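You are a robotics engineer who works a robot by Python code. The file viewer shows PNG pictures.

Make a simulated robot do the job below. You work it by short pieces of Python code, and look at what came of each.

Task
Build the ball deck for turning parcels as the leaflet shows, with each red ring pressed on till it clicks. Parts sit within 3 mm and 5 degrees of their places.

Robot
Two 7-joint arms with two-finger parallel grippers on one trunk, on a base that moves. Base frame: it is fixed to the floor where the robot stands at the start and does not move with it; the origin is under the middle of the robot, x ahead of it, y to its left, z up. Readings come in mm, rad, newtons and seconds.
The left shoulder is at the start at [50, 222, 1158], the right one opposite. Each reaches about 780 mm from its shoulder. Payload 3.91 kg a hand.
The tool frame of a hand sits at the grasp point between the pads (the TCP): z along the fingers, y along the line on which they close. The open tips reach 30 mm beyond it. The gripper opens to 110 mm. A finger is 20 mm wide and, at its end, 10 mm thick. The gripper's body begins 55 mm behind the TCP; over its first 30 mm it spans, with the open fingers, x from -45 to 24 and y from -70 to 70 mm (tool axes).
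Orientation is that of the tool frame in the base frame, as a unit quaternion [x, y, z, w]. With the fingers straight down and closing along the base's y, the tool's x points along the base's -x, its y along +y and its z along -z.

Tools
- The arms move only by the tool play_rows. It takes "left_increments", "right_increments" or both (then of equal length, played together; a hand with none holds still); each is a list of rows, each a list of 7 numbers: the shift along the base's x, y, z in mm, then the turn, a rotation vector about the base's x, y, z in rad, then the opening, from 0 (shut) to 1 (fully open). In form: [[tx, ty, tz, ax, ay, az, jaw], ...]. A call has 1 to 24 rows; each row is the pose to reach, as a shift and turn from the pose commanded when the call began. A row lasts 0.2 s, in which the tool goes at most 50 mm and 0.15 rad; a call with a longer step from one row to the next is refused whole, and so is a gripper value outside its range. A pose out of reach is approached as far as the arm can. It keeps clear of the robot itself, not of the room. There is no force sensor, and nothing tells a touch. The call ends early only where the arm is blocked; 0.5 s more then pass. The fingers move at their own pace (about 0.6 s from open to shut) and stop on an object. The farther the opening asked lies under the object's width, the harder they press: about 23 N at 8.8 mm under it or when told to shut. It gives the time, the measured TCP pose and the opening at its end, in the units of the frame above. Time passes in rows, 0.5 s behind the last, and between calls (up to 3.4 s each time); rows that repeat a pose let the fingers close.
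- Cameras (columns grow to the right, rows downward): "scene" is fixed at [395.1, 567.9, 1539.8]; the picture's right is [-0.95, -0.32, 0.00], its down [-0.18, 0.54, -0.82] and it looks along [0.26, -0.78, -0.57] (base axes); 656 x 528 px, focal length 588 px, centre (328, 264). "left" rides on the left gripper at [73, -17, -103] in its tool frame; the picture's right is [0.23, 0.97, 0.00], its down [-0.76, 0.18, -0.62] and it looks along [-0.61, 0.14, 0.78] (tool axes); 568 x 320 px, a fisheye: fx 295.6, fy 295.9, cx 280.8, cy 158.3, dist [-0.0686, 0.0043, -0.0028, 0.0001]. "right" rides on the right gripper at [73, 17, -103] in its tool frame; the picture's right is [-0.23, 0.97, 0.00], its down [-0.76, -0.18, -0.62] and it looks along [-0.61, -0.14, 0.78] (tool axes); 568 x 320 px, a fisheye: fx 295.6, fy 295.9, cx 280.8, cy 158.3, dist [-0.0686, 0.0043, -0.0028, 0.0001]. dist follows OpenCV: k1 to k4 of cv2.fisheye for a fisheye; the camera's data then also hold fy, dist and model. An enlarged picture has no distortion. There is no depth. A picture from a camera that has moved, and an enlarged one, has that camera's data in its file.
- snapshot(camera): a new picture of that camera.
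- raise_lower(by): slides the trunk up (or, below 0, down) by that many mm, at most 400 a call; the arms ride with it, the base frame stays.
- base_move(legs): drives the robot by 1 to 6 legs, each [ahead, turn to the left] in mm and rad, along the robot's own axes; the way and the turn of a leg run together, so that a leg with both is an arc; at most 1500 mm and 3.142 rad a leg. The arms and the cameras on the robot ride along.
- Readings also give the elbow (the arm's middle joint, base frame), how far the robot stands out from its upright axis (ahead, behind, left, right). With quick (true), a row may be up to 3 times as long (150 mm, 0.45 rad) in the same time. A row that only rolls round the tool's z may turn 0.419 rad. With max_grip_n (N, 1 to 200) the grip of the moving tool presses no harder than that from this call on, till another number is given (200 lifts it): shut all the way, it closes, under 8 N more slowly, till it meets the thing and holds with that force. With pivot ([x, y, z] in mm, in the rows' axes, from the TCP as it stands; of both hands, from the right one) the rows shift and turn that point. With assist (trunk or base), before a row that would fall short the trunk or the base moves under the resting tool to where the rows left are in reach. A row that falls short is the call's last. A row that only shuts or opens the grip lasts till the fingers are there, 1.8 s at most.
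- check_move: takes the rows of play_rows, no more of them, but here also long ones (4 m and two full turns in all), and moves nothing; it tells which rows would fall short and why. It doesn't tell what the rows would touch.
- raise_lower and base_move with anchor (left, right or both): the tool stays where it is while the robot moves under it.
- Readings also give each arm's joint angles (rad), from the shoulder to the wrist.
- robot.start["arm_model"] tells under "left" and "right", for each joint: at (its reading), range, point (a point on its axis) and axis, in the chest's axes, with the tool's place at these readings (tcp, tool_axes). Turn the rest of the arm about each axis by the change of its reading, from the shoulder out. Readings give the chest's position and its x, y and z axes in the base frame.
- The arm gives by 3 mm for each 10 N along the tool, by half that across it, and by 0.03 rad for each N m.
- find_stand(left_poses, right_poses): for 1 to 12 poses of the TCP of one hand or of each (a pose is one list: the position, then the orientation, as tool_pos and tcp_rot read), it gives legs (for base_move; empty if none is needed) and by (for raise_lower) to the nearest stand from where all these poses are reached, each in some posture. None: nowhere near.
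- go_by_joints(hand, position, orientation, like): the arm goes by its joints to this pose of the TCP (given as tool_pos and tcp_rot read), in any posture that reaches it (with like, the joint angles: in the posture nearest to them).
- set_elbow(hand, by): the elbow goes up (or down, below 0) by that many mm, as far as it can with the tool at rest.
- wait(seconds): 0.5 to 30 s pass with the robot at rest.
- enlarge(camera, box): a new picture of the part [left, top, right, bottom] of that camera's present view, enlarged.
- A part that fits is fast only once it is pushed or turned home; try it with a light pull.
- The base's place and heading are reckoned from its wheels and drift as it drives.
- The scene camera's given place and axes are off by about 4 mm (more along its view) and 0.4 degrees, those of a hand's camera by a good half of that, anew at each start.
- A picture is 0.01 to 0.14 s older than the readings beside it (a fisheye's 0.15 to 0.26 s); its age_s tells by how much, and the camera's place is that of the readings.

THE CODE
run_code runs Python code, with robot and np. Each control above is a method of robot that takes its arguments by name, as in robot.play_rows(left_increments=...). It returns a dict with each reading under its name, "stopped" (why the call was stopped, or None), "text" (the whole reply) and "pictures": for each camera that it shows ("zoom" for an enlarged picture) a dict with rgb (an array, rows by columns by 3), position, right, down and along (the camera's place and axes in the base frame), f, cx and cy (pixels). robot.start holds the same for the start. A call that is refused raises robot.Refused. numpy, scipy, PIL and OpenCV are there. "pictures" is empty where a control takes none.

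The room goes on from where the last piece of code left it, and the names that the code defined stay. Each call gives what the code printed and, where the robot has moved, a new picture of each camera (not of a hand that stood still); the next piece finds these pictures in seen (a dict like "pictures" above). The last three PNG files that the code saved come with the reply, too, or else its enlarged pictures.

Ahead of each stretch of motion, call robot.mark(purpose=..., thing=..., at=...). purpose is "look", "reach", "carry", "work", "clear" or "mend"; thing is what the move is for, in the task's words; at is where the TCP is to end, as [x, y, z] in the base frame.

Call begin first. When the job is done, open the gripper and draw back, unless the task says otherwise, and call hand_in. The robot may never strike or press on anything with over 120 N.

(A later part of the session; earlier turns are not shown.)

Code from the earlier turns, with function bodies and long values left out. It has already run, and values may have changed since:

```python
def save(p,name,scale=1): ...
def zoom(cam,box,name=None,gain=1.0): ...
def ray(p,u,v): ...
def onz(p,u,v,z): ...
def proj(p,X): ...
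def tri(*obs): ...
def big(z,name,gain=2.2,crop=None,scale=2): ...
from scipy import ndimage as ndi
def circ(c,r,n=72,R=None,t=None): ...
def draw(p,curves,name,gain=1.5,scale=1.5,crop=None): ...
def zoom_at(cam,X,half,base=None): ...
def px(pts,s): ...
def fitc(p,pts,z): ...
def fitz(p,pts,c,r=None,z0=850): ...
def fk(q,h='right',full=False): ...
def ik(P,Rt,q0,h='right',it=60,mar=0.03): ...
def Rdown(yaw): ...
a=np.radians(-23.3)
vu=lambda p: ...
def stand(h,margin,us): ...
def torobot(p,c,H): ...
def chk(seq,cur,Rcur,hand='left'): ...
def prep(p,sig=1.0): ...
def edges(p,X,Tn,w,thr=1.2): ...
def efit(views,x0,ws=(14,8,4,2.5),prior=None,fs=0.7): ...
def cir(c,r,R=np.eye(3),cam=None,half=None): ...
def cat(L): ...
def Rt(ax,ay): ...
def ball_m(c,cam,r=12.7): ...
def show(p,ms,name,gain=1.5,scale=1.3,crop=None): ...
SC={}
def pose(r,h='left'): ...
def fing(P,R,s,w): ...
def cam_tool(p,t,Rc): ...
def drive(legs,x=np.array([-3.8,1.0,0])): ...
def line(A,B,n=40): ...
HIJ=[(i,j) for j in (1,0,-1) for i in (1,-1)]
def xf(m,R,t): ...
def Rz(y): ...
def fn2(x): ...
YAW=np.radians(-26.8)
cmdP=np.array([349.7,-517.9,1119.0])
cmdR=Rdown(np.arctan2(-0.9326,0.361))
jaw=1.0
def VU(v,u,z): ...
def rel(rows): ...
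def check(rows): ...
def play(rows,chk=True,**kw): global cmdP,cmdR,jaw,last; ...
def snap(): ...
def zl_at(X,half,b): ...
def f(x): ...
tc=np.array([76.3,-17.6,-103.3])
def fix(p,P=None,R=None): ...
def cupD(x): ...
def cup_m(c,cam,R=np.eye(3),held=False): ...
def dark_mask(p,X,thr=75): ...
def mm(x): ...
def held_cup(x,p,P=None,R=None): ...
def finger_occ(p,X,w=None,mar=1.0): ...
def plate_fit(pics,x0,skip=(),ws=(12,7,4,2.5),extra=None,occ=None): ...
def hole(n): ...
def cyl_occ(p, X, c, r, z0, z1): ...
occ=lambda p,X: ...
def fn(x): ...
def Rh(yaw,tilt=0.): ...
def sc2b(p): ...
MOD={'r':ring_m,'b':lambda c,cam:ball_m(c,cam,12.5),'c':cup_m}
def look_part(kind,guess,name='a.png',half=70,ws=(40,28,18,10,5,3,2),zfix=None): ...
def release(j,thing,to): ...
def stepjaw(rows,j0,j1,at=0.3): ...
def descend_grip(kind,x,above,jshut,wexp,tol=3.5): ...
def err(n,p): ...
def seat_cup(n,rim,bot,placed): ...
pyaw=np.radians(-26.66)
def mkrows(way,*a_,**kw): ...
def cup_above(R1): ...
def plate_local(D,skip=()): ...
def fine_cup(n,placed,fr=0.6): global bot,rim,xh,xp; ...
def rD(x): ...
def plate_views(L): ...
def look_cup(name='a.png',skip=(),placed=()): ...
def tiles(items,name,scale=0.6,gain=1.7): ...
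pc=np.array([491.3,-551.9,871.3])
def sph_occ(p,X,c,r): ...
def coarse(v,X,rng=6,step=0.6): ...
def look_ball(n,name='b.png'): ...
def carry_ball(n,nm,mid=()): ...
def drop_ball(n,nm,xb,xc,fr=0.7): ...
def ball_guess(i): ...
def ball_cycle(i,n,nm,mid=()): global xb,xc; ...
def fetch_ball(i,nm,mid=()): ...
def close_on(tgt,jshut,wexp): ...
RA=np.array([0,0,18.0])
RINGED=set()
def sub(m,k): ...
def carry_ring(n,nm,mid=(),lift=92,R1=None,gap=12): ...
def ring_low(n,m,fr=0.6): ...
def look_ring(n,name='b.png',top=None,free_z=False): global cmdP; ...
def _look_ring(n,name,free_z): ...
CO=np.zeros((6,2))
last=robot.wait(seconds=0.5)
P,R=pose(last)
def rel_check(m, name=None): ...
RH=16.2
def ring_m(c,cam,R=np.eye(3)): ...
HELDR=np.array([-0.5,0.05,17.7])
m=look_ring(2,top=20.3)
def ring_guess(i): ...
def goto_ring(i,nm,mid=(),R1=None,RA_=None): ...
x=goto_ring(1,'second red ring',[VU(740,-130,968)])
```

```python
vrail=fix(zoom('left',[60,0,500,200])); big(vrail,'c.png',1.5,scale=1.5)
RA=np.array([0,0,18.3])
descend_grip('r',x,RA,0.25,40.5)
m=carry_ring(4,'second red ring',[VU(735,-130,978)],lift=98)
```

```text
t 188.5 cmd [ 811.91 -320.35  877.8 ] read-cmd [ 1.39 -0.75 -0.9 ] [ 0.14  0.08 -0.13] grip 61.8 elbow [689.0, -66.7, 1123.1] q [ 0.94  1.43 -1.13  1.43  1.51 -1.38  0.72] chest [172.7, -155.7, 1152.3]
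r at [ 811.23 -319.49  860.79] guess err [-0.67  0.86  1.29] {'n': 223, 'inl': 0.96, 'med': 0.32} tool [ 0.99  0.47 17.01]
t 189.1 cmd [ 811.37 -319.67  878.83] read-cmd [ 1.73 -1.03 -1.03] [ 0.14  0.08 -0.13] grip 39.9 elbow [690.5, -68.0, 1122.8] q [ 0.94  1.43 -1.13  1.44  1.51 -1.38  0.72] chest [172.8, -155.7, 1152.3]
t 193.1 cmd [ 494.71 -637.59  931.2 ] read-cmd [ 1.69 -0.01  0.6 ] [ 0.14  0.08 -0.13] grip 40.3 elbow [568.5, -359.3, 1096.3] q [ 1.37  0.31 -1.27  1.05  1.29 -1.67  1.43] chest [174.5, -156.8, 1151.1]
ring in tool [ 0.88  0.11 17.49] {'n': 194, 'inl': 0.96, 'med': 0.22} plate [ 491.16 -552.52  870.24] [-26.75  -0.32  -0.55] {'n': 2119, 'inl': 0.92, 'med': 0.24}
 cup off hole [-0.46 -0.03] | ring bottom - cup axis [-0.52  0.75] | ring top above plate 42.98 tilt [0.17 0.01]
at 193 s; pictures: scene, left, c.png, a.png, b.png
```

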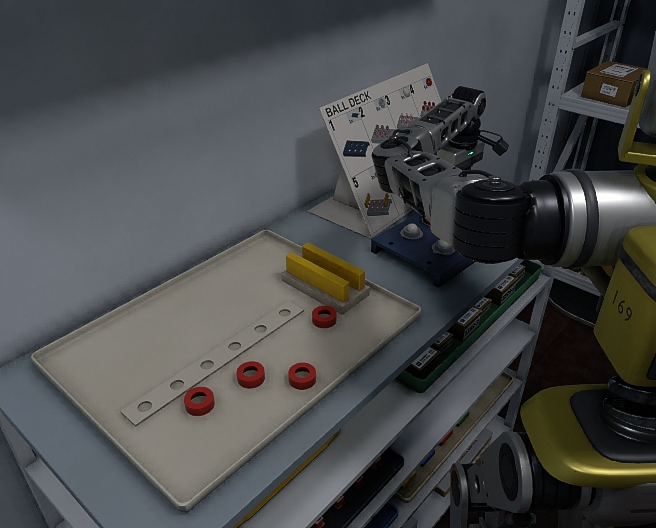

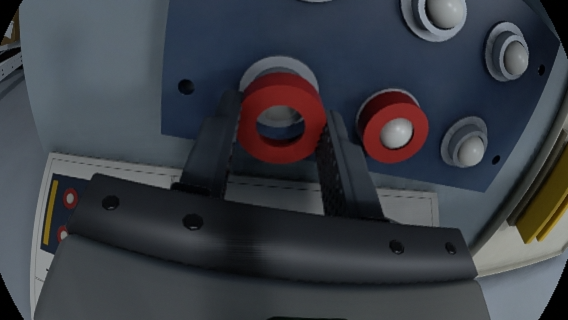

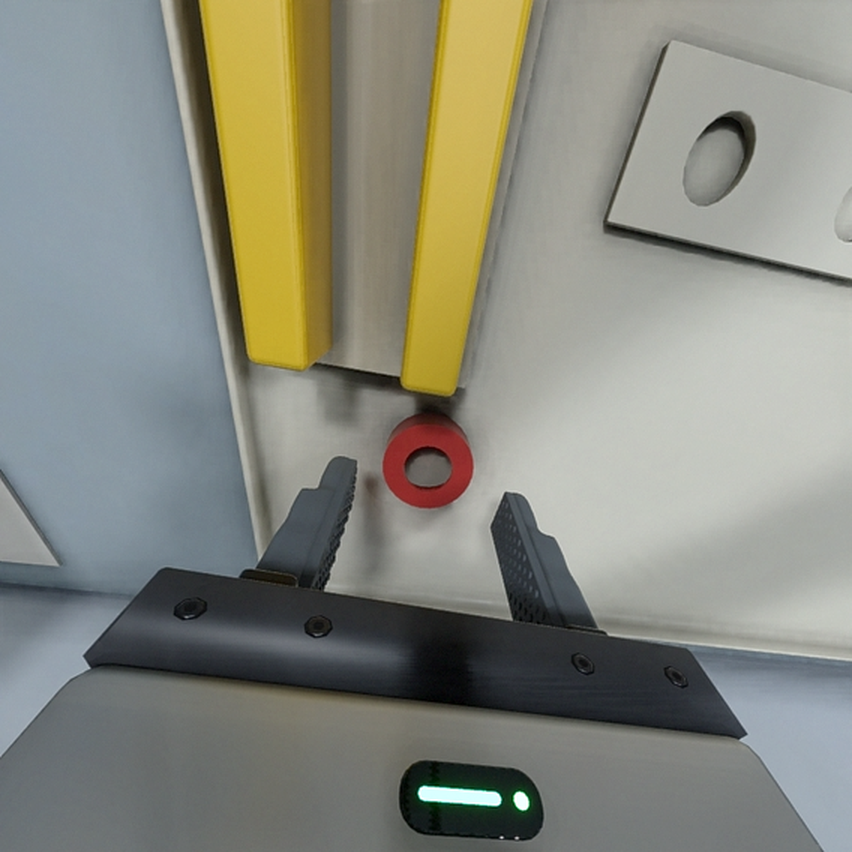

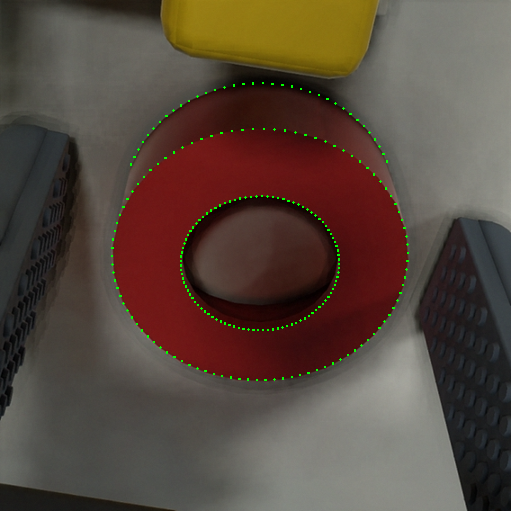

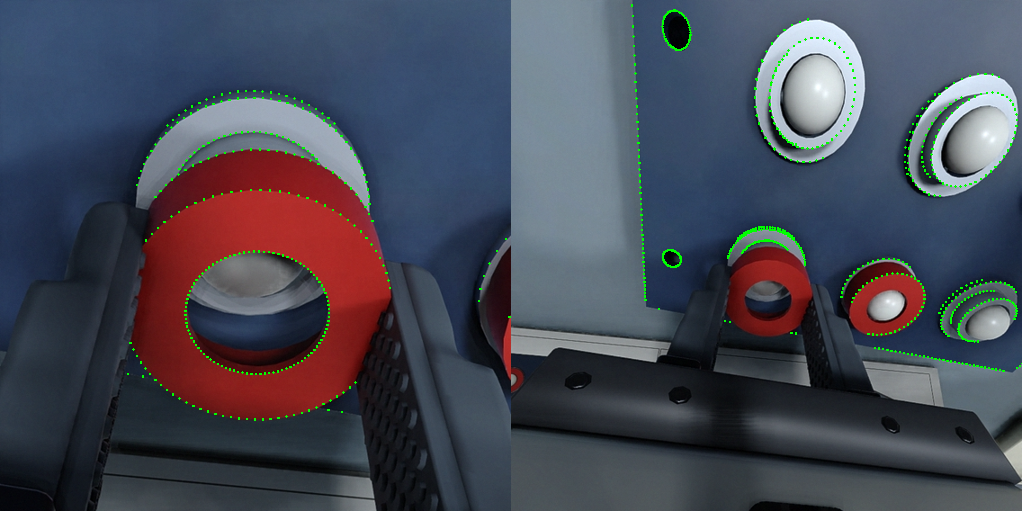

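```python
def ring_low(n,m,fr=0.6):
    global HELDR
    HELDR=m['tool']
    d=fr*Rz(pyaw)@m['e']; z=0.3*(cmdP[2]-(m['top']-RH-14-3.2))+0.7*(pc[2]+14+3.2+RH-(cmdR@m['tool'])[2])
    play(mkrows([np.r_[(cmdP+d)[:2],z]],vmax=8,acc=4,soft=1.6))
    return look_ring(n)
def seat_z(): return pc[2]+20.2-(cmdR@HELDR)[2]
def ring_slide(n,m,nm):
    if not m['ok'] or np.abs(m['e']).max()>2.5: raise RuntimeError('look')
    d=0.8*Rz(pyaw)@m['e']; t=np.r_[(cmdP+d)[:2],seat_z()-1]
    robot.mark(purpose='work',thing='press the '+nm+' on',at=t.tolist())
    play([(cmdP+d+[0,0,-0.8],cmdR,jaw)]+mkrows([t],P=cmdP+d+[0,0,-.8],vmax=4.5,acc=3.5,soft=3.5),chk=False)
    m=look_ring(n,top=22); rel_check(m); return m
def ring_press(n,nm,depth=10.5):
    play(mkrows([np.r_[cmdP[:2],seat_z()-depth]],vmax=4,acc=3,soft=2.5),chk=False)
    m=look_ring(n,top=20.5); b0=rel_check(m)
    if m['top']>21.3: raise RuntimeError('proud')
    robot.mark(purpose='work',thing='light pull on the '+nm,at=[*map(float,cmdP[:2]),float(seat_z()+6.5)])
    play(mkrows([np.r_[cmdP[:2],seat_z()+6.5]],vmax=6,acc=5,soft=1.2),chk=False)
    m=look_ring(n,top=24); b1=rel_check(m)
    return m,b0,b1
m=ring_low(4,m); m=ring_slide(4,m,'second red ring')
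```

```text
t 194.3 cmd [ 494.79 -638.13  922.02] read-cmd [-1.09 -0.17 -1.52] [ 0.05  0.22 -0.13] grip 40.3 elbow [568.1, -359.7, 1095.7] q [ 1.35  0.31 -1.28  1.05  1.28 -1.66  1.43] chest [174.5, -156.8, 1151.1]
ring in tool [ 0.87  0.09 17.55] {'n': 197, 'inl': 0.98, 'med': 0.24} plate [ 492.05 -552.64  871.83] [-26.76  -0.28  -0.54] {'n': 1662, 'inl': 0.93, 'med': 0.23}
 cup off hole [-0.44  0.  ] | ring bottom - cup axis [-1.17 -0.03] | ring top above plate 32.20 tilt [0.1  0.09]
t 195.8 cmd [ 495.64 -638.53  907.99] read-cmd [ 0.46 -0.47  1.51] [ 0.03  0.11 -0.13] grip 40.3 elbow [568.9, -361.1, 1089.6] q [ 1.33  0.3  -1.28  1.03  1.26 -1.63  1.41] chest [174.5, -156.6, 1151.2]
ring in tool [ 0.88  0.11 17.56] {'n': 146, 'inl': 1.0, 'med': 0.24} plate [ 491.28 -551.94  872.51] [-26.7   -0.29  -0.52] {'n': 1408, 'inl': 0.93, 'med': 0.22}
 cup off hole [-0.44  0.  ] | ring bottom - cup axis [ 0.55 -0.34] | ring top above plate 20.25 tilt [0.08 0.17]
 flange band: from r=22.55 to 24.15, width 1.60 mm
at 196 s; pictures: scene, left, b.png
```

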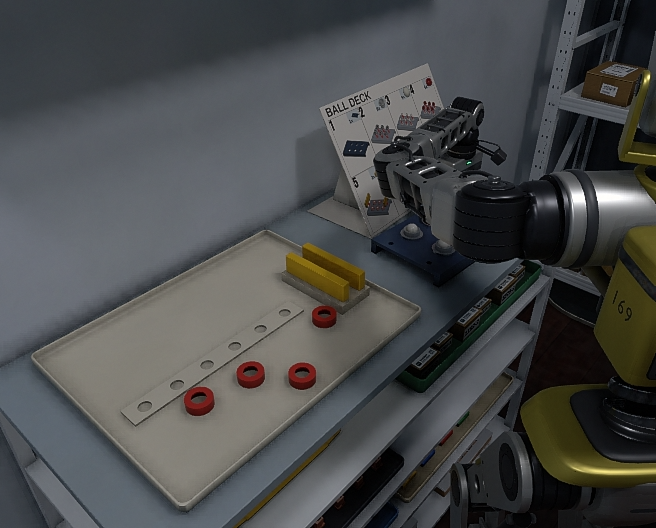

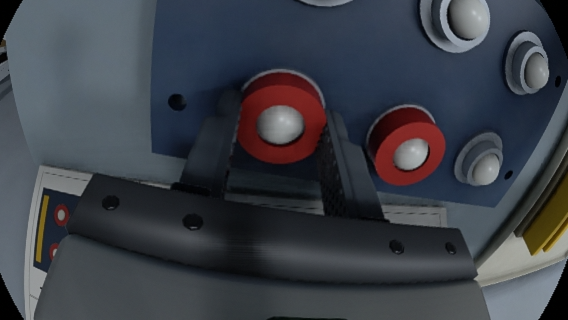

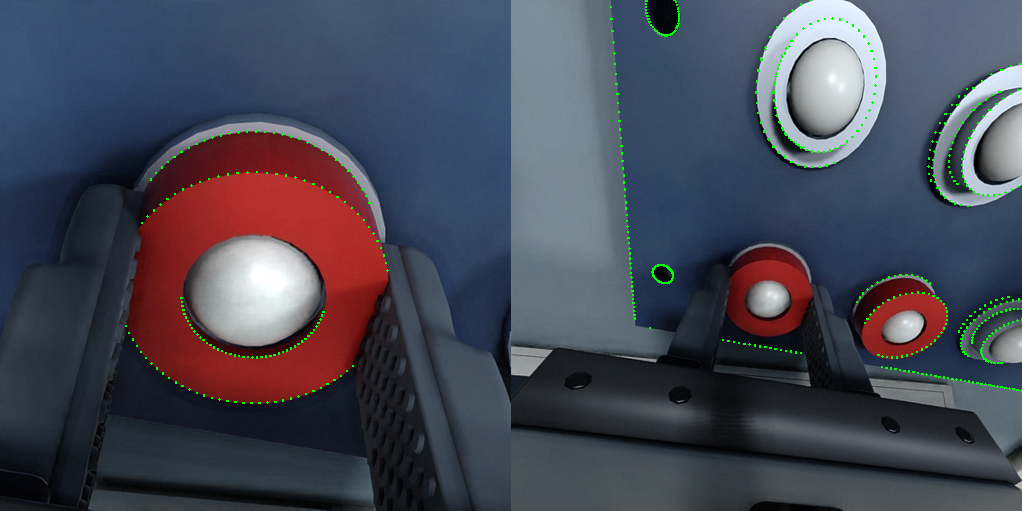

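```python
m,b0,b1=ring_press(4,'second red ring',9)
```

```text
t 196.9 cmd [ 495.64 -638.53  899.99] read-cmd [ 0.56 -1.57  6.41] [-0.11  0.03 -0.02] grip 39.0 elbow [566.0, -361.8, 1087.7] q [ 1.32  0.3  -1.28  1.02  1.26 -1.62  1.41] chest [173.0, -154.2, 1152.3]
ring in tool [ 0.94  0.13 16.93] {'n': 141, 'inl': 1.0, 'med': 0.21} plate [ 491.55 -551.73  872.01] [-26.92  -0.03  -0.42] {'n': 1412, 'inl': 0.93, 'med': 0.21}
 cup off hole [-0.44  0.  ] | ring bottom - cup axis [ 0.53 -0.4 ] | ring top above plate 20.28 tilt [0.16 0.14]
 flange band: from r=22.60 to 24.15, width 1.55 mm
t 198.1 cmd [ 495.64 -638.53  915.49] read-cmd [ 1.36  0.63 -2.29] [ 0.05  0.22 -0.02] grip 38.5 elbow [567.5, -359.4, 1088.4] q [ 1.33  0.31 -1.27  1.04  1.26 -1.64  1.42] chest [175.7, -156.1, 1149.9]
ring in tool [ 0.89  0.07 15.4 ] {'n': 149, 'inl': 0.98, 'med': 0.27} plate [ 490.52 -552.74  870.91] [-26.73  -0.24  -0.53] {'n': 1553, 'inl': 0.9, 'med': 0.24}
 cup off hole [0.32 0.36] | ring bottom - cup axis [0.1  0.42] | ring top above plate 26.08 tilt [ 0.42 -0.08]
 flange band: from r=22.60 to 24.15, width 1.55 mm
at 198 s; pictures: scene, left, b.png
```

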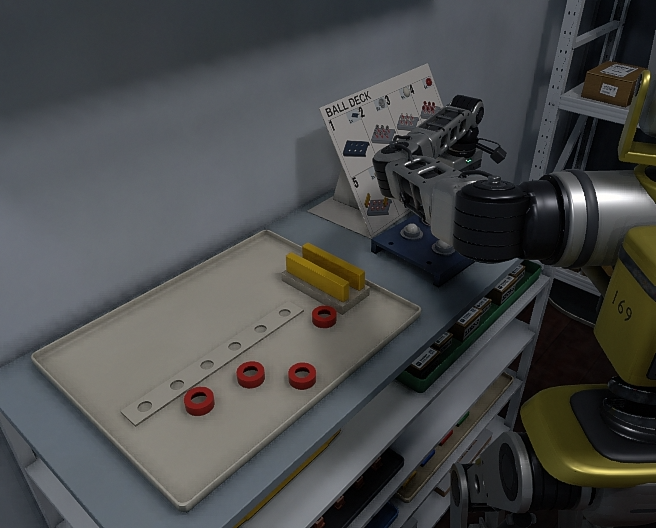

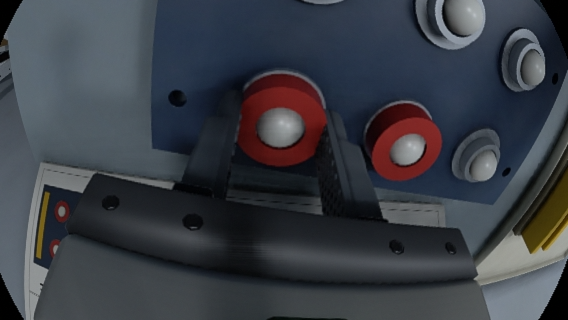

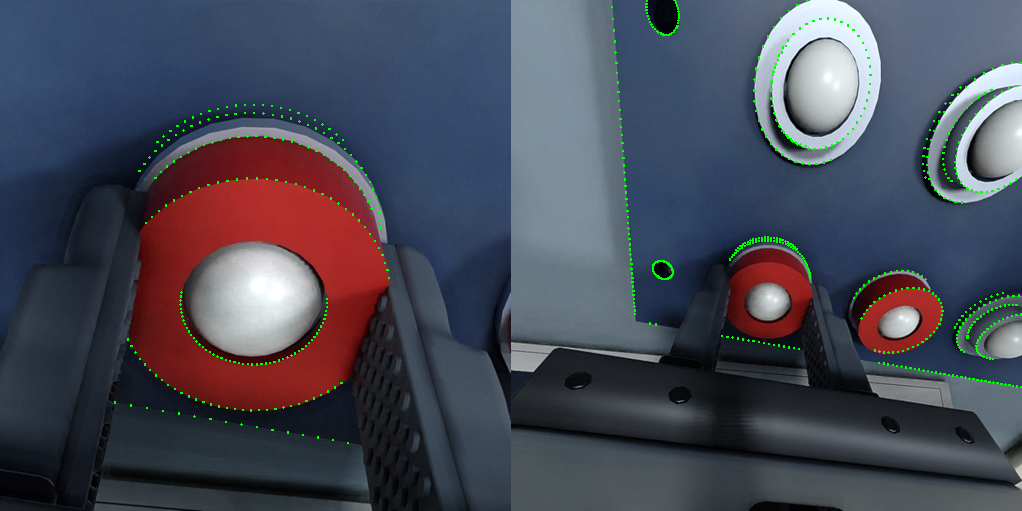

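```python
def ring_finish(n,m,nm):
    global HELDR
    HELDR=m['tool']
    robot.mark(purpose='work',thing='set the unit with the '+nm+' back in its hole',at=[*map(float,cmdP[:2]),float(seat_z()-1)])
    play(mkrows([np.r_[cmdP[:2],seat_z()-0.7]],vmax=6,acc=5,soft=4),chk=False)
    release(0.56,nm,cmdP)
    m=look_ring(n,top=20.3); rel_check(m); RINGED.add(n); CO[n]=np.clip(CO[n]-m['e'][:2],-1,1)
    HELDR=np.array([0.3,0.05,17.8])
    return m
m=ring_finish(4,m,'second red ring')
def try_ring(i,n,mid,R1,back=None):
    g=ring_guess(i)-R1@HELDR; hov=g+[0,0,36]
    rows=mkrows([cmdP+[0,0,60]]+mid+[hov+[0,0,52],hov],R1,rf=(.2,.75))
    t=np.arcsin(-R1[2,0]); R2=Rh(YAW,t); h2=hole(n)+[0,0,42]-R2@HELDR
    bk=mkrows([g+[0,0,80]]+[w+[0,0,10] for w in (back or mid[::-1])]+[h2+[0,0,42],h2],R2,P=g,R0=R1,rf=(.2,.75))
    return check(rows[1::2]+[(g,R1,.5)]+bk[1::2]+[(h2-[0,0,30],R2,.5)])[:140]
for mid in ([VU(760,60,968)],[VU(790,120,968)]): print(try_ring(5,5,mid,Rh(YAW)))
```

```text
t 198.9 cmd [ 495.64 -638.53  906.2 ] read-cmd [ 0.36 -1.07  0.4 ] [-0.11  0.03 -0.13] grip 38.5 elbow [568.4, -362.2, 1083.9] q [ 1.32  0.3  -1.28  1.03  1.25 -1.63  1.42] chest [175.6, -155.7, 1150.0]
t 199.9 cmd [ 495.64 -638.53  906.2 ] read-cmd [ 0.56 -0.77 -0.4 ] [-0.11  0.03 -0.13] grip 61.9 elbow [566.9, -358.0, 1087.2] q [ 1.32  0.3  -1.28  1.03  1.25 -1.63  1.42] chest [175.6, -156.0, 1149.9]
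ring in tool [ 0.91  0.18 13.18] {'n': 180, 'inl': 0.99, 'med': 0.26} plate [ 491.57 -552.13  873.37] [-26.76  -0.08  -0.46] {'n': 1226, 'inl': 0.95, 'med': 0.21}
 cup off hole [0.32 0.36] | ring bottom - cup axis [-0.57 -0.47] | ring top above plate 20.31 tilt [0.12 0.1 ]
 flange band: from r=22.60 to 24.15, width 1.55 mm
every row is in reach
every row is in reach
at 200 s; pictures: scene, left, b.png
```

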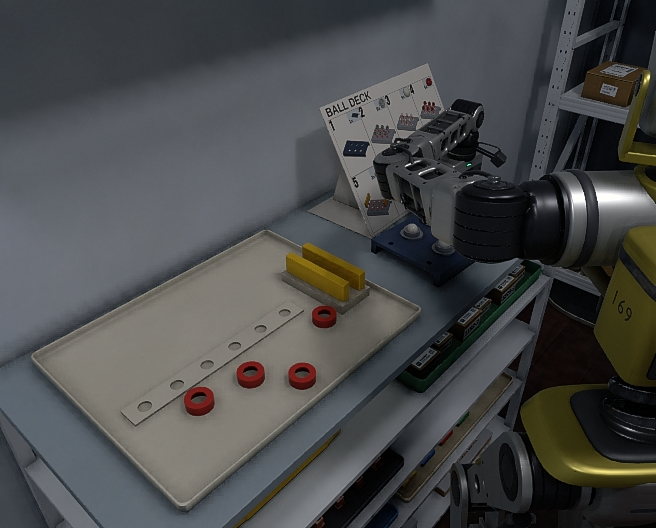

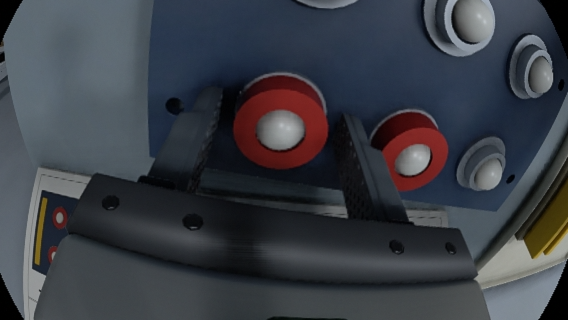

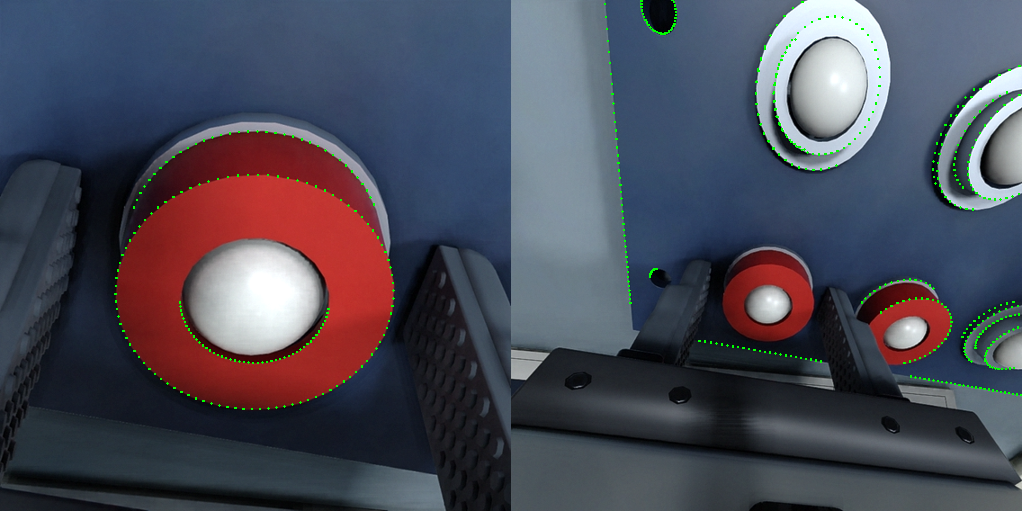

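```python
def ring_guess(i): return np.r_[SC['ring%d'%i][:2]+([-3.2,2.3] if i<3 else [-4.8,2.2]),859.5]
x=goto_ring(5,'third red ring',[VU(770,80,968)])
RA=np.array([0,0,19.0])
descend_grip('r',x,RA,0.25,40.5)
HELDR=np.array([0.3,0.05,18.5])
m=carry_ring(5,'third red ring',[VU(770,80,978)],lift=80)
```

```text
t 204.9 cmd [774.19  43.25 913.8 ] read-cmd [ 0.01  0.35 -1.6 ] [-0.22  0.05 -0.13] grip 61.9 elbow [521.8, 146.2, 1203.9] q [ 1.31  2.42 -1.75  1.71  1.72 -1.2  -0.02] chest [173.9, -155.1, 1154.2]
r at [774.28  41.44 860.22] guess err [ 0.09 -1.81  0.72] {'n': 227, 'inl': 1.0, 'med': 0.21} tool [-0.9  -1.57 53.58]
t 206.4 cmd [774.24  42.16 878.5 ] read-cmd [ 1.56 -1.86 -0.2 ] [-0.22  0.05 -0.13] grip 61.9 elbow [534.0, 141.3, 1193.7] q [ 1.35  2.37 -1.86  1.69  1.69 -1.12  0.  ] chest [173.9, -155.0, 1154.2]
r at [774.09  43.45 859.96] guess err [-0.16  1.29  0.46] {'n': 228, 'inl': 0.99, 'med': 0.25} tool [ 0.72  1.08 18.54]
t 207.0 cmd [774.24  42.16 878.5 ] read-cmd [ 1.56 -1.86 -0.4 ] [-0.22  0.05 -0.13] grip 41.2 elbow [534.0, 141.3, 1193.7] q [ 1.35  2.37 -1.86  1.69  1.69 -1.12  0.  ] chest [174.0, -155.0, 1154.2]
t 212.0 cmd [ 420.36 -600.26  932.  ] read-cmd [ 0.44 -0.14 -2.4 ] [-0.22  0.05 -0.13] grip 41.6 elbow [573.0, -357.2, 1090.6] q [ 1.34  0.33 -1.32  1.36  1.32 -1.69  1.73] chest [173.8, -155.7, 1151.1]
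ring in tool [ 0.65  0.08 17.8 ] {'n': 202, 'inl': 0.97, 'med': 0.21} plate [ 490.6  -548.84  874.02] [-26.77  -1.42   0.27] {'n': 1311, 'inl': 0.82, 'med': 0.32}
 cup off hole [1.02 0.36] | ring bottom - cup axis [ 0.98 -3.37] | ring top above plate 38.57 tilt [ 0.25 -1.49]
at 212 s; pictures: scene, left, a.png, b.png
```

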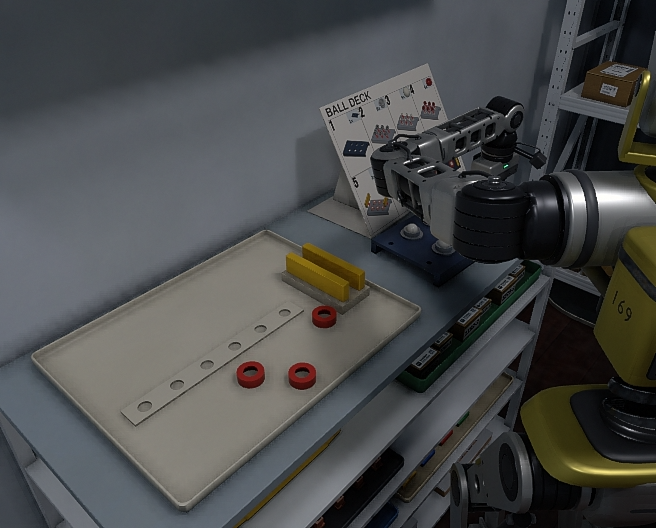

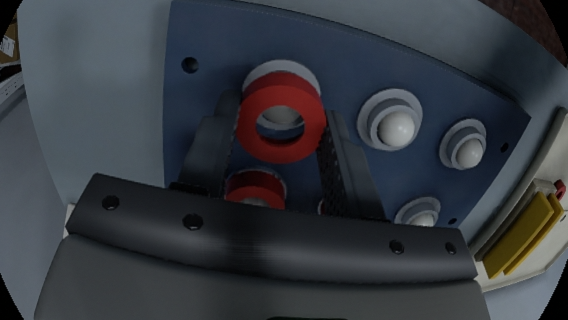

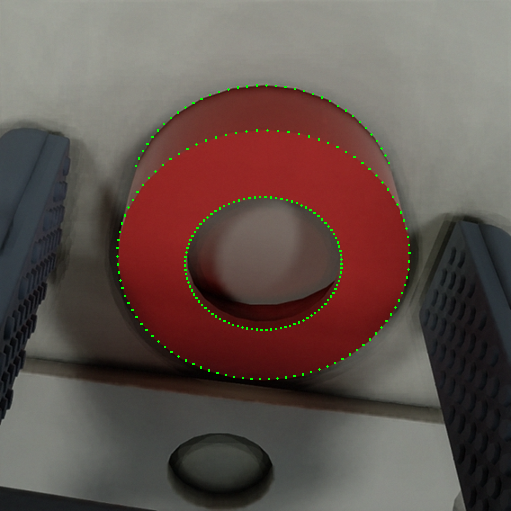

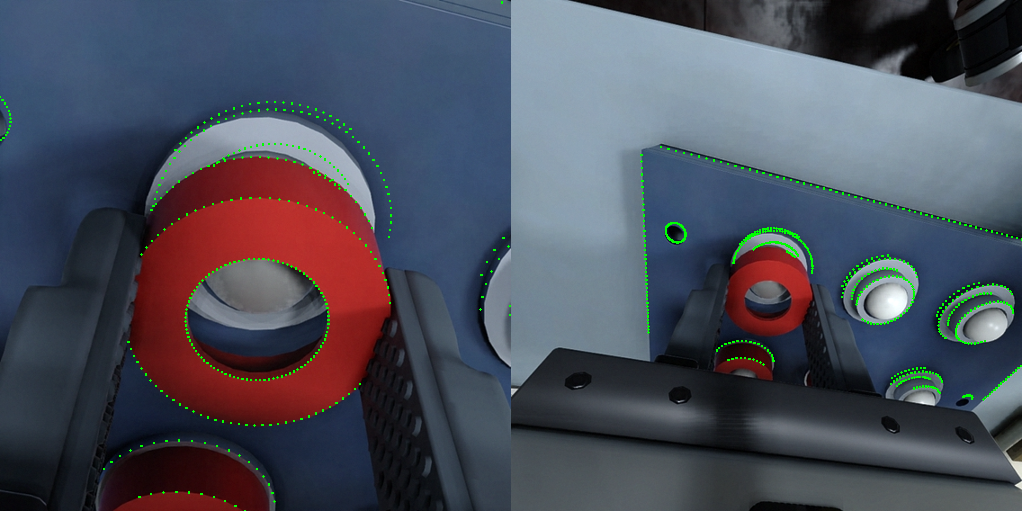

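```python
def plate_local(D,skip=()):
    L=[cir([i*D['pv'],j*D['pu'],0],D['R']) for n,(i,j) in enumerate(HIJ) if n not in skip]
    for i in (1,-1):
        for j in (1,-1):
            L.append(sub(cir([i*D['sv'],j*D['su'],0],D['r']),2))
    hv,hu=D['hv'],D['hu']; cam=Rz(pyaw).T@(cmdP+cmdR@tc-pc)
    L.append(line([hv,-hu,0],[hv,hu,0],80))
    if cam[0]>-hv+3: L.append(line([-hv,-hu,0],[-hv,hu,0],80))
    if cam[1]<hu-3: L.append(line([-hv,hu,0],[hv,hu,0],60))
    if cam[1]>-hu+3: L.append(line([-hv,-hu,0],[hv,-hu,0],60))
    return cat(L)
CO[5]=[0.7,0.8]; CO[3]=[-.6,.5]
m=look_ring(5)
```

```text
ring in tool [ 0.65  0.08 17.8 ] {'n': 202, 'inl': 0.97, 'med': 0.2} plate [ 493.09 -552.28  871.86] [-26.79  -0.21  -0.32] {'n': 1315, 'inl': 0.93, 'med': 0.2}
 cup off hole [0.61 0.48] | ring bottom - cup axis [-2.34 -1.01] | ring top above plate 42.56 tilt [ 0.22 -0.14]
at 212 s; pictures: b.png
```

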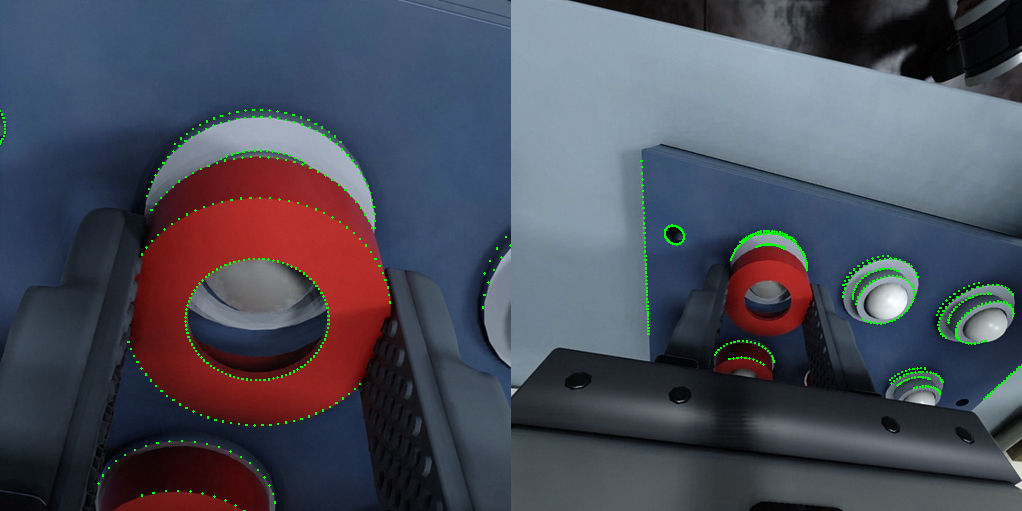

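```python
m=ring_low(5,m,0.65); m=ring_slide(5,m,'third red ring')
```

```text
t 213.2 cmd [ 422.01 -600.36  922.6 ] read-cmd [ 0.29  0.76 -2.3 ] [-0.11  0.03 -0.13] grip 41.6 elbow [575.8, -355.3, 1086.3] q [ 1.33  0.33 -1.33  1.36  1.31 -1.68  1.72] chest [173.8, -155.7, 1151.1]
ring in tool [ 0.7   0.1  17.69] {'n': 202, 'inl': 0.98, 'med': 0.22} plate [ 491.84 -552.91  873.2 ] [-26.79  -0.22  -0.35] {'n': 1139, 'inl': 0.92, 'med': 0.18}
 cup off hole [0.6  0.51] | ring bottom - cup axis [-0.11  0.76] | ring top above plate 31.97 tilt [ 0.27 -0.04]
t 214.6 cmd [ 421.81 -600.94  908.3 ] read-cmd [-0.81 -1.16  1.9 ] [-0.11  0.03 -0.13] grip 41.6 elbow [572.6, -355.1, 1079.6] q [ 1.31  0.32 -1.34  1.35  1.29 -1.66  1.71] chest [173.5, -155.3, 1151.2]
ring in tool [ 0.7   0.1  17.74] {'n': 156, 'inl': 0.97, 'med': 0.24} plate [ 491.29 -552.16  873.56] [-26.8   -0.17  -0.31] {'n': 848, 'inl': 0.96, 'med': 0.16}
 cup off hole [0.6  0.51] | ring bottom - cup axis [ 0.75 -0.29] | ring top above plate 20.03 tilt [0.17 0.04]
 flange band: from r=22.60 to 24.65, width 2.05 mm
at 215 s; pictures: scene, left, b.png
```

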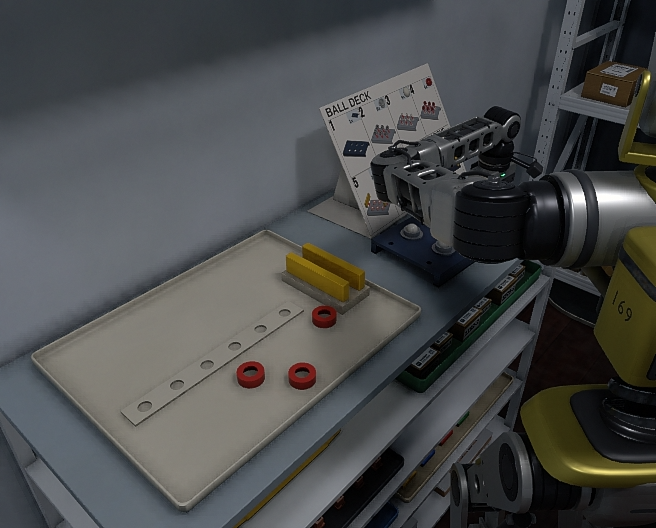

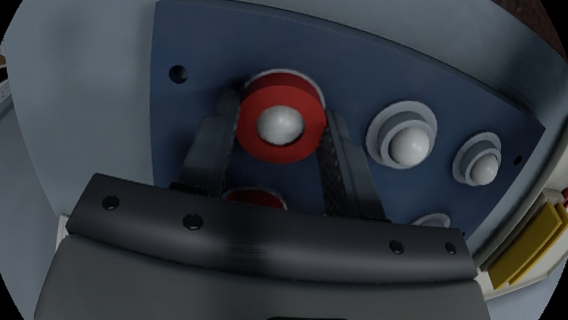

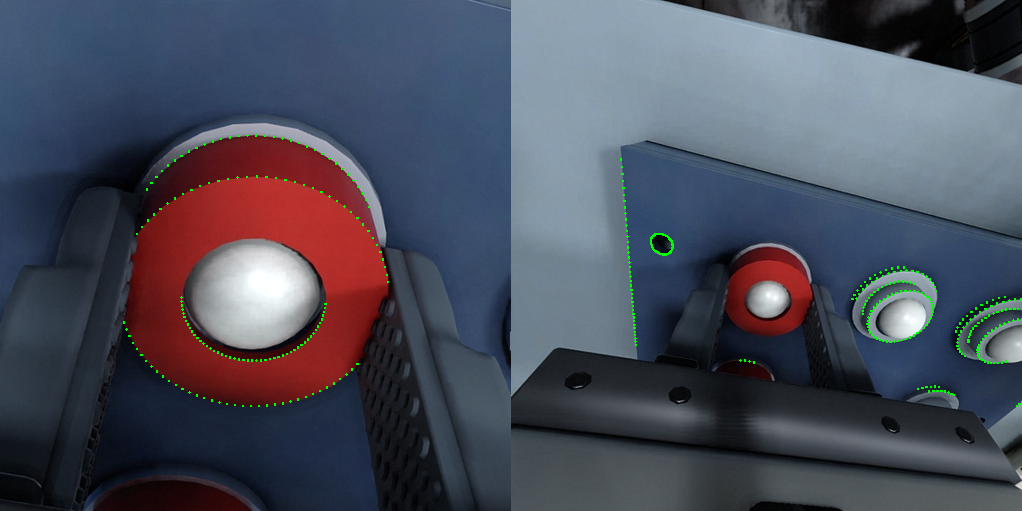

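```python
def ring_press(n,nm,m,depth=8,pull=5):
    d=0.7*Rz(pyaw)@np.clip(m['e'],-1,1)
    play(mkrows([np.r_[(cmdP+d)[:2],seat_z()-depth]],vmax=4,acc=3,soft=2.5),chk=False)
    m=look_ring(n,top=20.5); b0=rel_check(m)
    if m['top']>21.3: raise RuntimeError('proud')
    global HELDR; HELDR=m['tool']
    robot.mark(purpose='work',thing='light pull on the '+nm,at=[*map(float,cmdP[:2]),float(seat_z()+pull)])
    play(mkrows([np.r_[cmdP[:2],seat_z()+pull]],vmax=6,acc=5,soft=1.2),chk=False)
    m=look_ring(n,top=23); b1=rel_check(m)
    return m,b0,b1
m,b0,b1=ring_press(5,'third red ring',m,8,5.5)
```

```text
t 215.6 cmd [ 421.44 -600.52  901.3 ] read-cmd [-0.44 -1.48  8.8 ] [-0.22  0.05 -0.13] grip 41.6 elbow [572.6, -355.1, 1079.6] q [ 1.31  0.32 -1.34  1.35  1.29 -1.65  1.71] chest [173.8, -154.8, 1151.1]
ring in tool [ 0.69  0.07 17.76] {'n': 151, 'inl': 0.99, 'med': 0.22} plate [ 491.01 -551.73  872.49] [-26.79  -0.08  -0.34] {'n': 804, 'inl': 0.96, 'med': 0.16}
 cup off hole [0.6  0.51] | ring bottom - cup axis [ 0.66 -0.33] | ring top above plate 19.70 tilt [0.15 0.04]
 flange band: from r=22.60 to 24.15, width 1.55 mm
t 216.7 cmd [ 421.44 -600.52  914.76] read-cmd [ 1.76 -0.98  0.34] [ 0.11 -0.03 -0.16] grip 41.6 elbow [570.4, -357.1, 1084.0] q [ 1.31  0.32 -1.33  1.35  1.3  -1.67  1.72] chest [174.4, -155.7, 1151.3]
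ring in tool [ 0.7   0.07 17.7 ] {'n': 156, 'inl': 0.98, 'med': 0.23} plate [ 491.06 -551.95  871.54] [-26.8   -0.22  -0.35] {'n': 852, 'inl': 0.96, 'med': 0.15}
 cup off hole [0.6  0.51] | ring bottom - cup axis [ 0.55 -0.14] | ring top above plate 23.07 tilt [ 0.23 -0.2 ]
 flange band: from r=22.60 to 24.15, width 1.55 mm
at 217 s; pictures: scene, left, b.png
```

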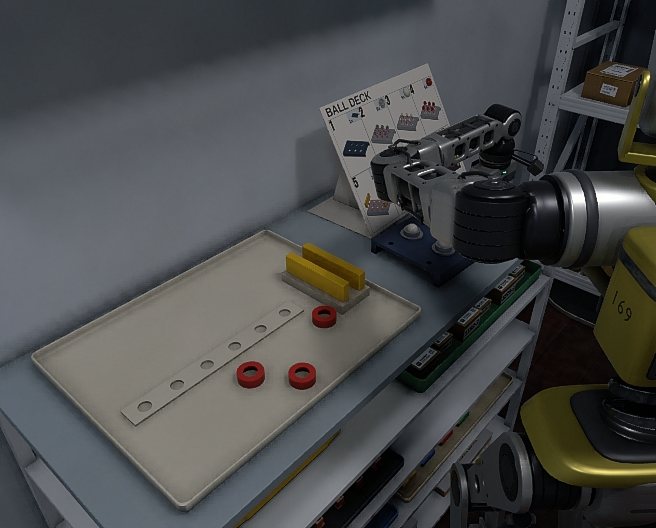

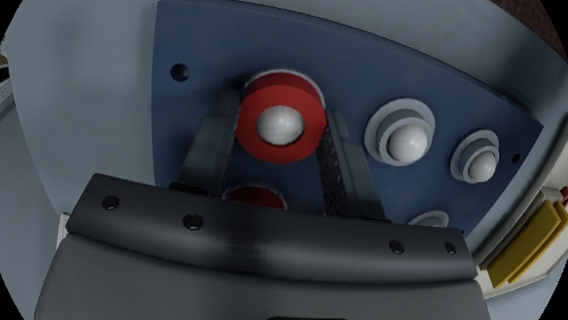

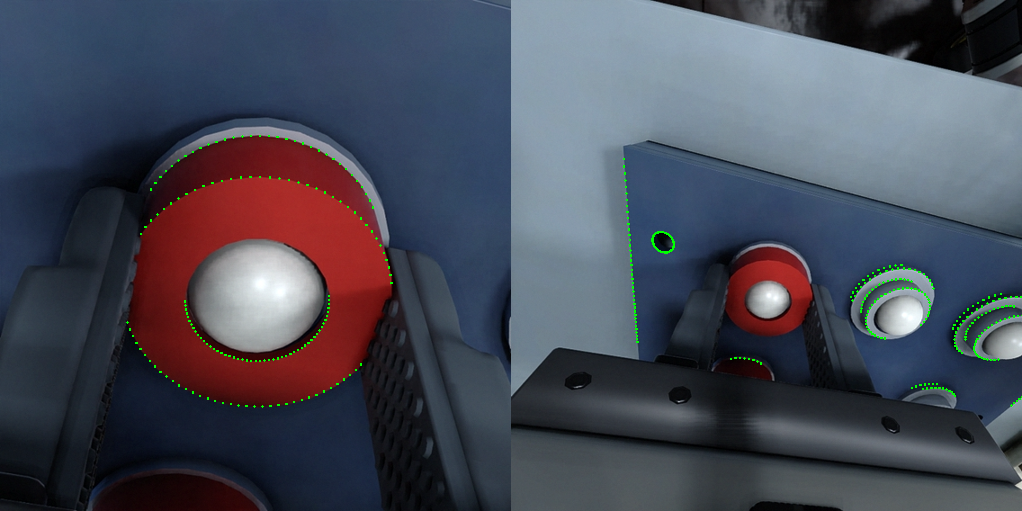

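```python
m=ring_finish(5,m,'third red ring')
for mid in ([VU(740,40,968)],[VU(770,80,968)]): print('r4',try_ring(4,3,mid,Rh(YAW)))
for tl in (0,-6,-12):
    for mid in ([VU(720,0,968)],[VU(760,60,968)]): print('r3',tl,try_ring(3,1,mid,Rh(YAW,np.radians(tl))))
for yw in (-90,-60,45,60,90): print('r2',yw,try_ring(2,0,[VU(700,-80,968)],Rh(a+np.radians(yw))))
```

```text
t 217.5 cmd [ 421.44 -600.52  908.5 ] read-cmd [ 1.06 -1.58  1.3 ] [-0.   -0.   -0.16] grip 41.6 elbow [571.9, -355.4, 1080.7] q [ 1.3   0.32 -1.33  1.35  1.29 -1.66  1.71] chest [174.4, -155.4, 1151.4]
t 218.1 cmd [ 421.44 -600.52  908.5 ] read-cmd [-0.24 -0.38 -0.7 ] [-0.28 -0.17 -0.02] grip 61.3 elbow [570.8, -353.6, 1077.2] q [ 1.3   0.32 -1.33  1.35  1.29 -1.66  1.72] chest [174.4, -155.6, 1151.3]
ring in tool [ 1.37 -0.39 15.  ] {'n': 129, 'inl': 0.7, 'med': 0.56} plate [ 492.18 -552.06  874.2 ] [-26.79  -0.08  -0.33] {'n': 735, 'inl': 0.96, 'med': 0.17}
 cup off hole [0.6  0.51] | ring bottom - cup axis [-2.42 -2.05] | ring top above plate 20.45 tilt [4.44 3.65]
 flange band: from r=21.45 to 23.05, width 1.60 mm
r4 every row is in reach
r4 every row is in reach
r3 0 left hand would fall short: row 9 (row 9: joint 2 at its end (1 is at the shoulder); short by 11.0 mm and 0.0 rad; another posture of the ar
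r3 0 left hand would fall short: row 9 (row 9: joint 2 at its end (1 is at the shoulder); short by 10.0 mm and 0.0 rad; another posture of the ar
r3 -6 every row is in reach
r3 -6 every row is in reach
r3 -12 every row is in reach
r3 -12 every row is in reach
r2 -90 every row is in reach
r2 -60 every row is in reach
r2 45 every row is in reach
r2 60 every row is in reach
r2 90 every row is in reach
at 218 s; pictures: scene, left, b.png
```

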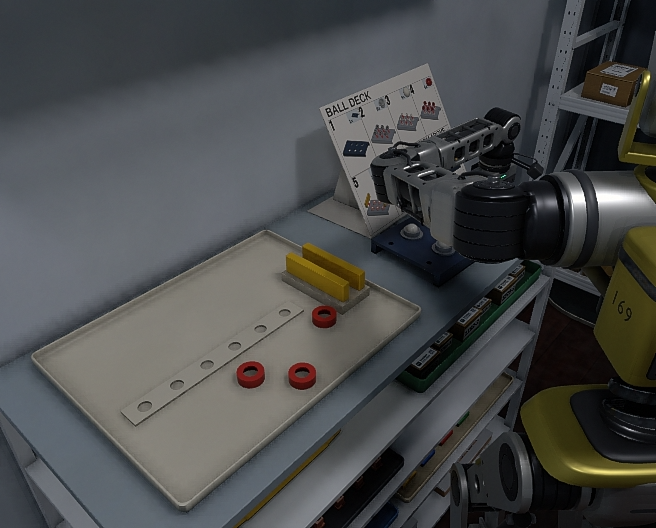

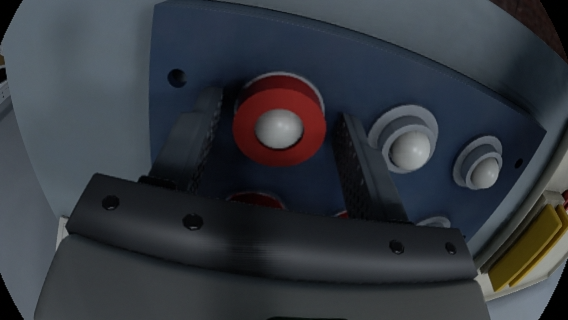

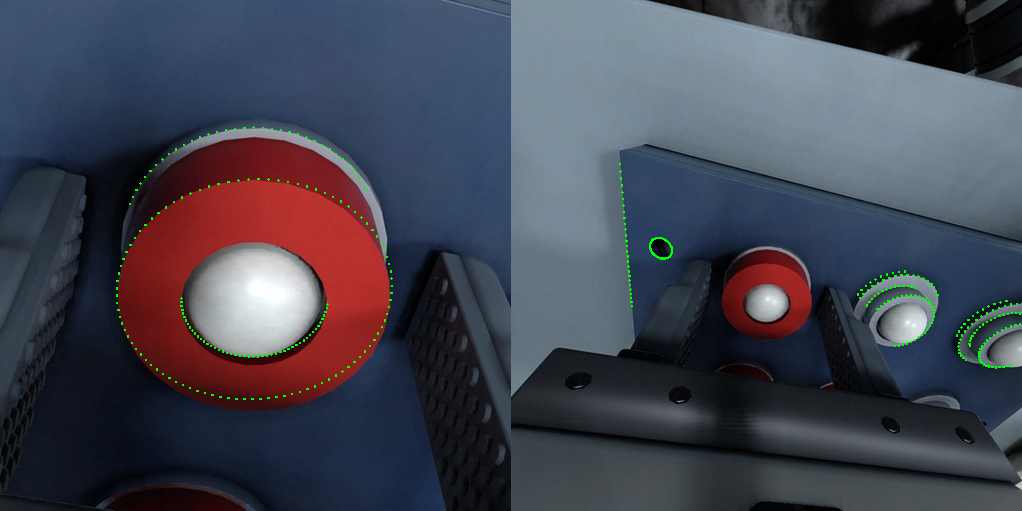

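```python
CO[5]=[0.6,0.5]; HELDR=np.array([0.5,-0.3,15.5]); m=look_ring(5,'c.png',top=18.5); CO[5]=np.clip(CO[5]-m['e'][:2],-1,1)
HELDR=np.array([0.3,0.05,18.3])
x=goto_ring(4,'fourth red ring',[VU(745,40,968)])
descend_grip('r',x,RA,0.25,40.5)
m=carry_ring(3,'fourth red ring',[VU(750,50,978)],lift=84)
```

```text
ring in tool [-0.   -0.34 15.49] {'n': 169, 'inl': 0.99, 'med': 0.21} plate [ 492.18 -552.05  870.23] [-26.79  -0.09  -0.35] {'n': 707, 'inl': 0.96, 'med': 0.16}
 cup off hole [0.6 0.5] | ring bottom - cup axis [ 0.18 -0.95] | ring top above plate 19.93 tilt [ 0.14 -0.04]
t 222.8 cmd [722.58 -33.05 914.5 ] read-cmd [ 2.32 -0.25  1.5 ] [-0.28 -0.17 -0.02] grip 61.3 elbow [522.5, 143.6, 1213.1] q [ 1.28  2.42 -1.7   2.04  1.63 -1.19  0.32] chest [174.0, -154.8, 1154.7]
r at [722.1  -34.02 858.01] guess err [-0.49 -0.97 -1.49] {'n': 227, 'inl': 1.0, 'med': 0.2} tool [-0.   -1.09 56.49]
t 224.2 cmd [722.29 -33.63 878.5 ] read-cmd [ 3.01 -0.87 -0.4 ] [-0.28 -0.17 -0.02] grip 61.3 elbow [535.5, 140.1, 1203.3] q [ 1.3   2.37 -1.83  2.01  1.56 -1.08  0.35] chest [174.1, -154.7, 1154.7]
r at [721.18 -33.42 858.4 ] guess err [-1.11  0.21 -1.1 ] {'n': 228, 'inl': 0.99, 'med': 0.22} tool [ 1.09 -0.31 20.1 ]
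t 224.8 cmd [722.29 -33.63 878.5 ] read-cmd [ 1.21 -2.17 -1.  ] [-0.28 -0.17 -0.02] grip 41.7 elbow [535.5, 140.1, 1203.3] q [ 1.3   2.37 -1.83  2.01  1.56 -1.08  0.35] chest [174.1, -154.7, 1154.7]
t 229.0 cmd [ 454.01 -533.23  931.8 ] read-cmd [-0.21 -0.87  0.3 ] [-0.28 -0.17 -0.02] grip 41.7 elbow [622.5, -304.2, 1079.7] q [ 1.27  0.57 -1.26  1.7   1.33 -1.74  1.81] chest [174.4, -156.5, 1148.4]
ring in tool [ 0.78  0.07 18.21] {'n': 201, 'inl': 0.96, 'med': 0.2} plate [ 492.41 -551.67  871.28] [-26.93  -0.22  -0.3 ] {'n': 1287, 'inl': 0.92, 'med': 0.27}
 cup off hole [-0.69  0.34] | ring bottom - cup axis [-0.48 -1.2 ] | ring top above plate 42.59 tilt [ 0.29 -0.25]
at 229 s; pictures: scene, left, c.png, a.png, b.png
```

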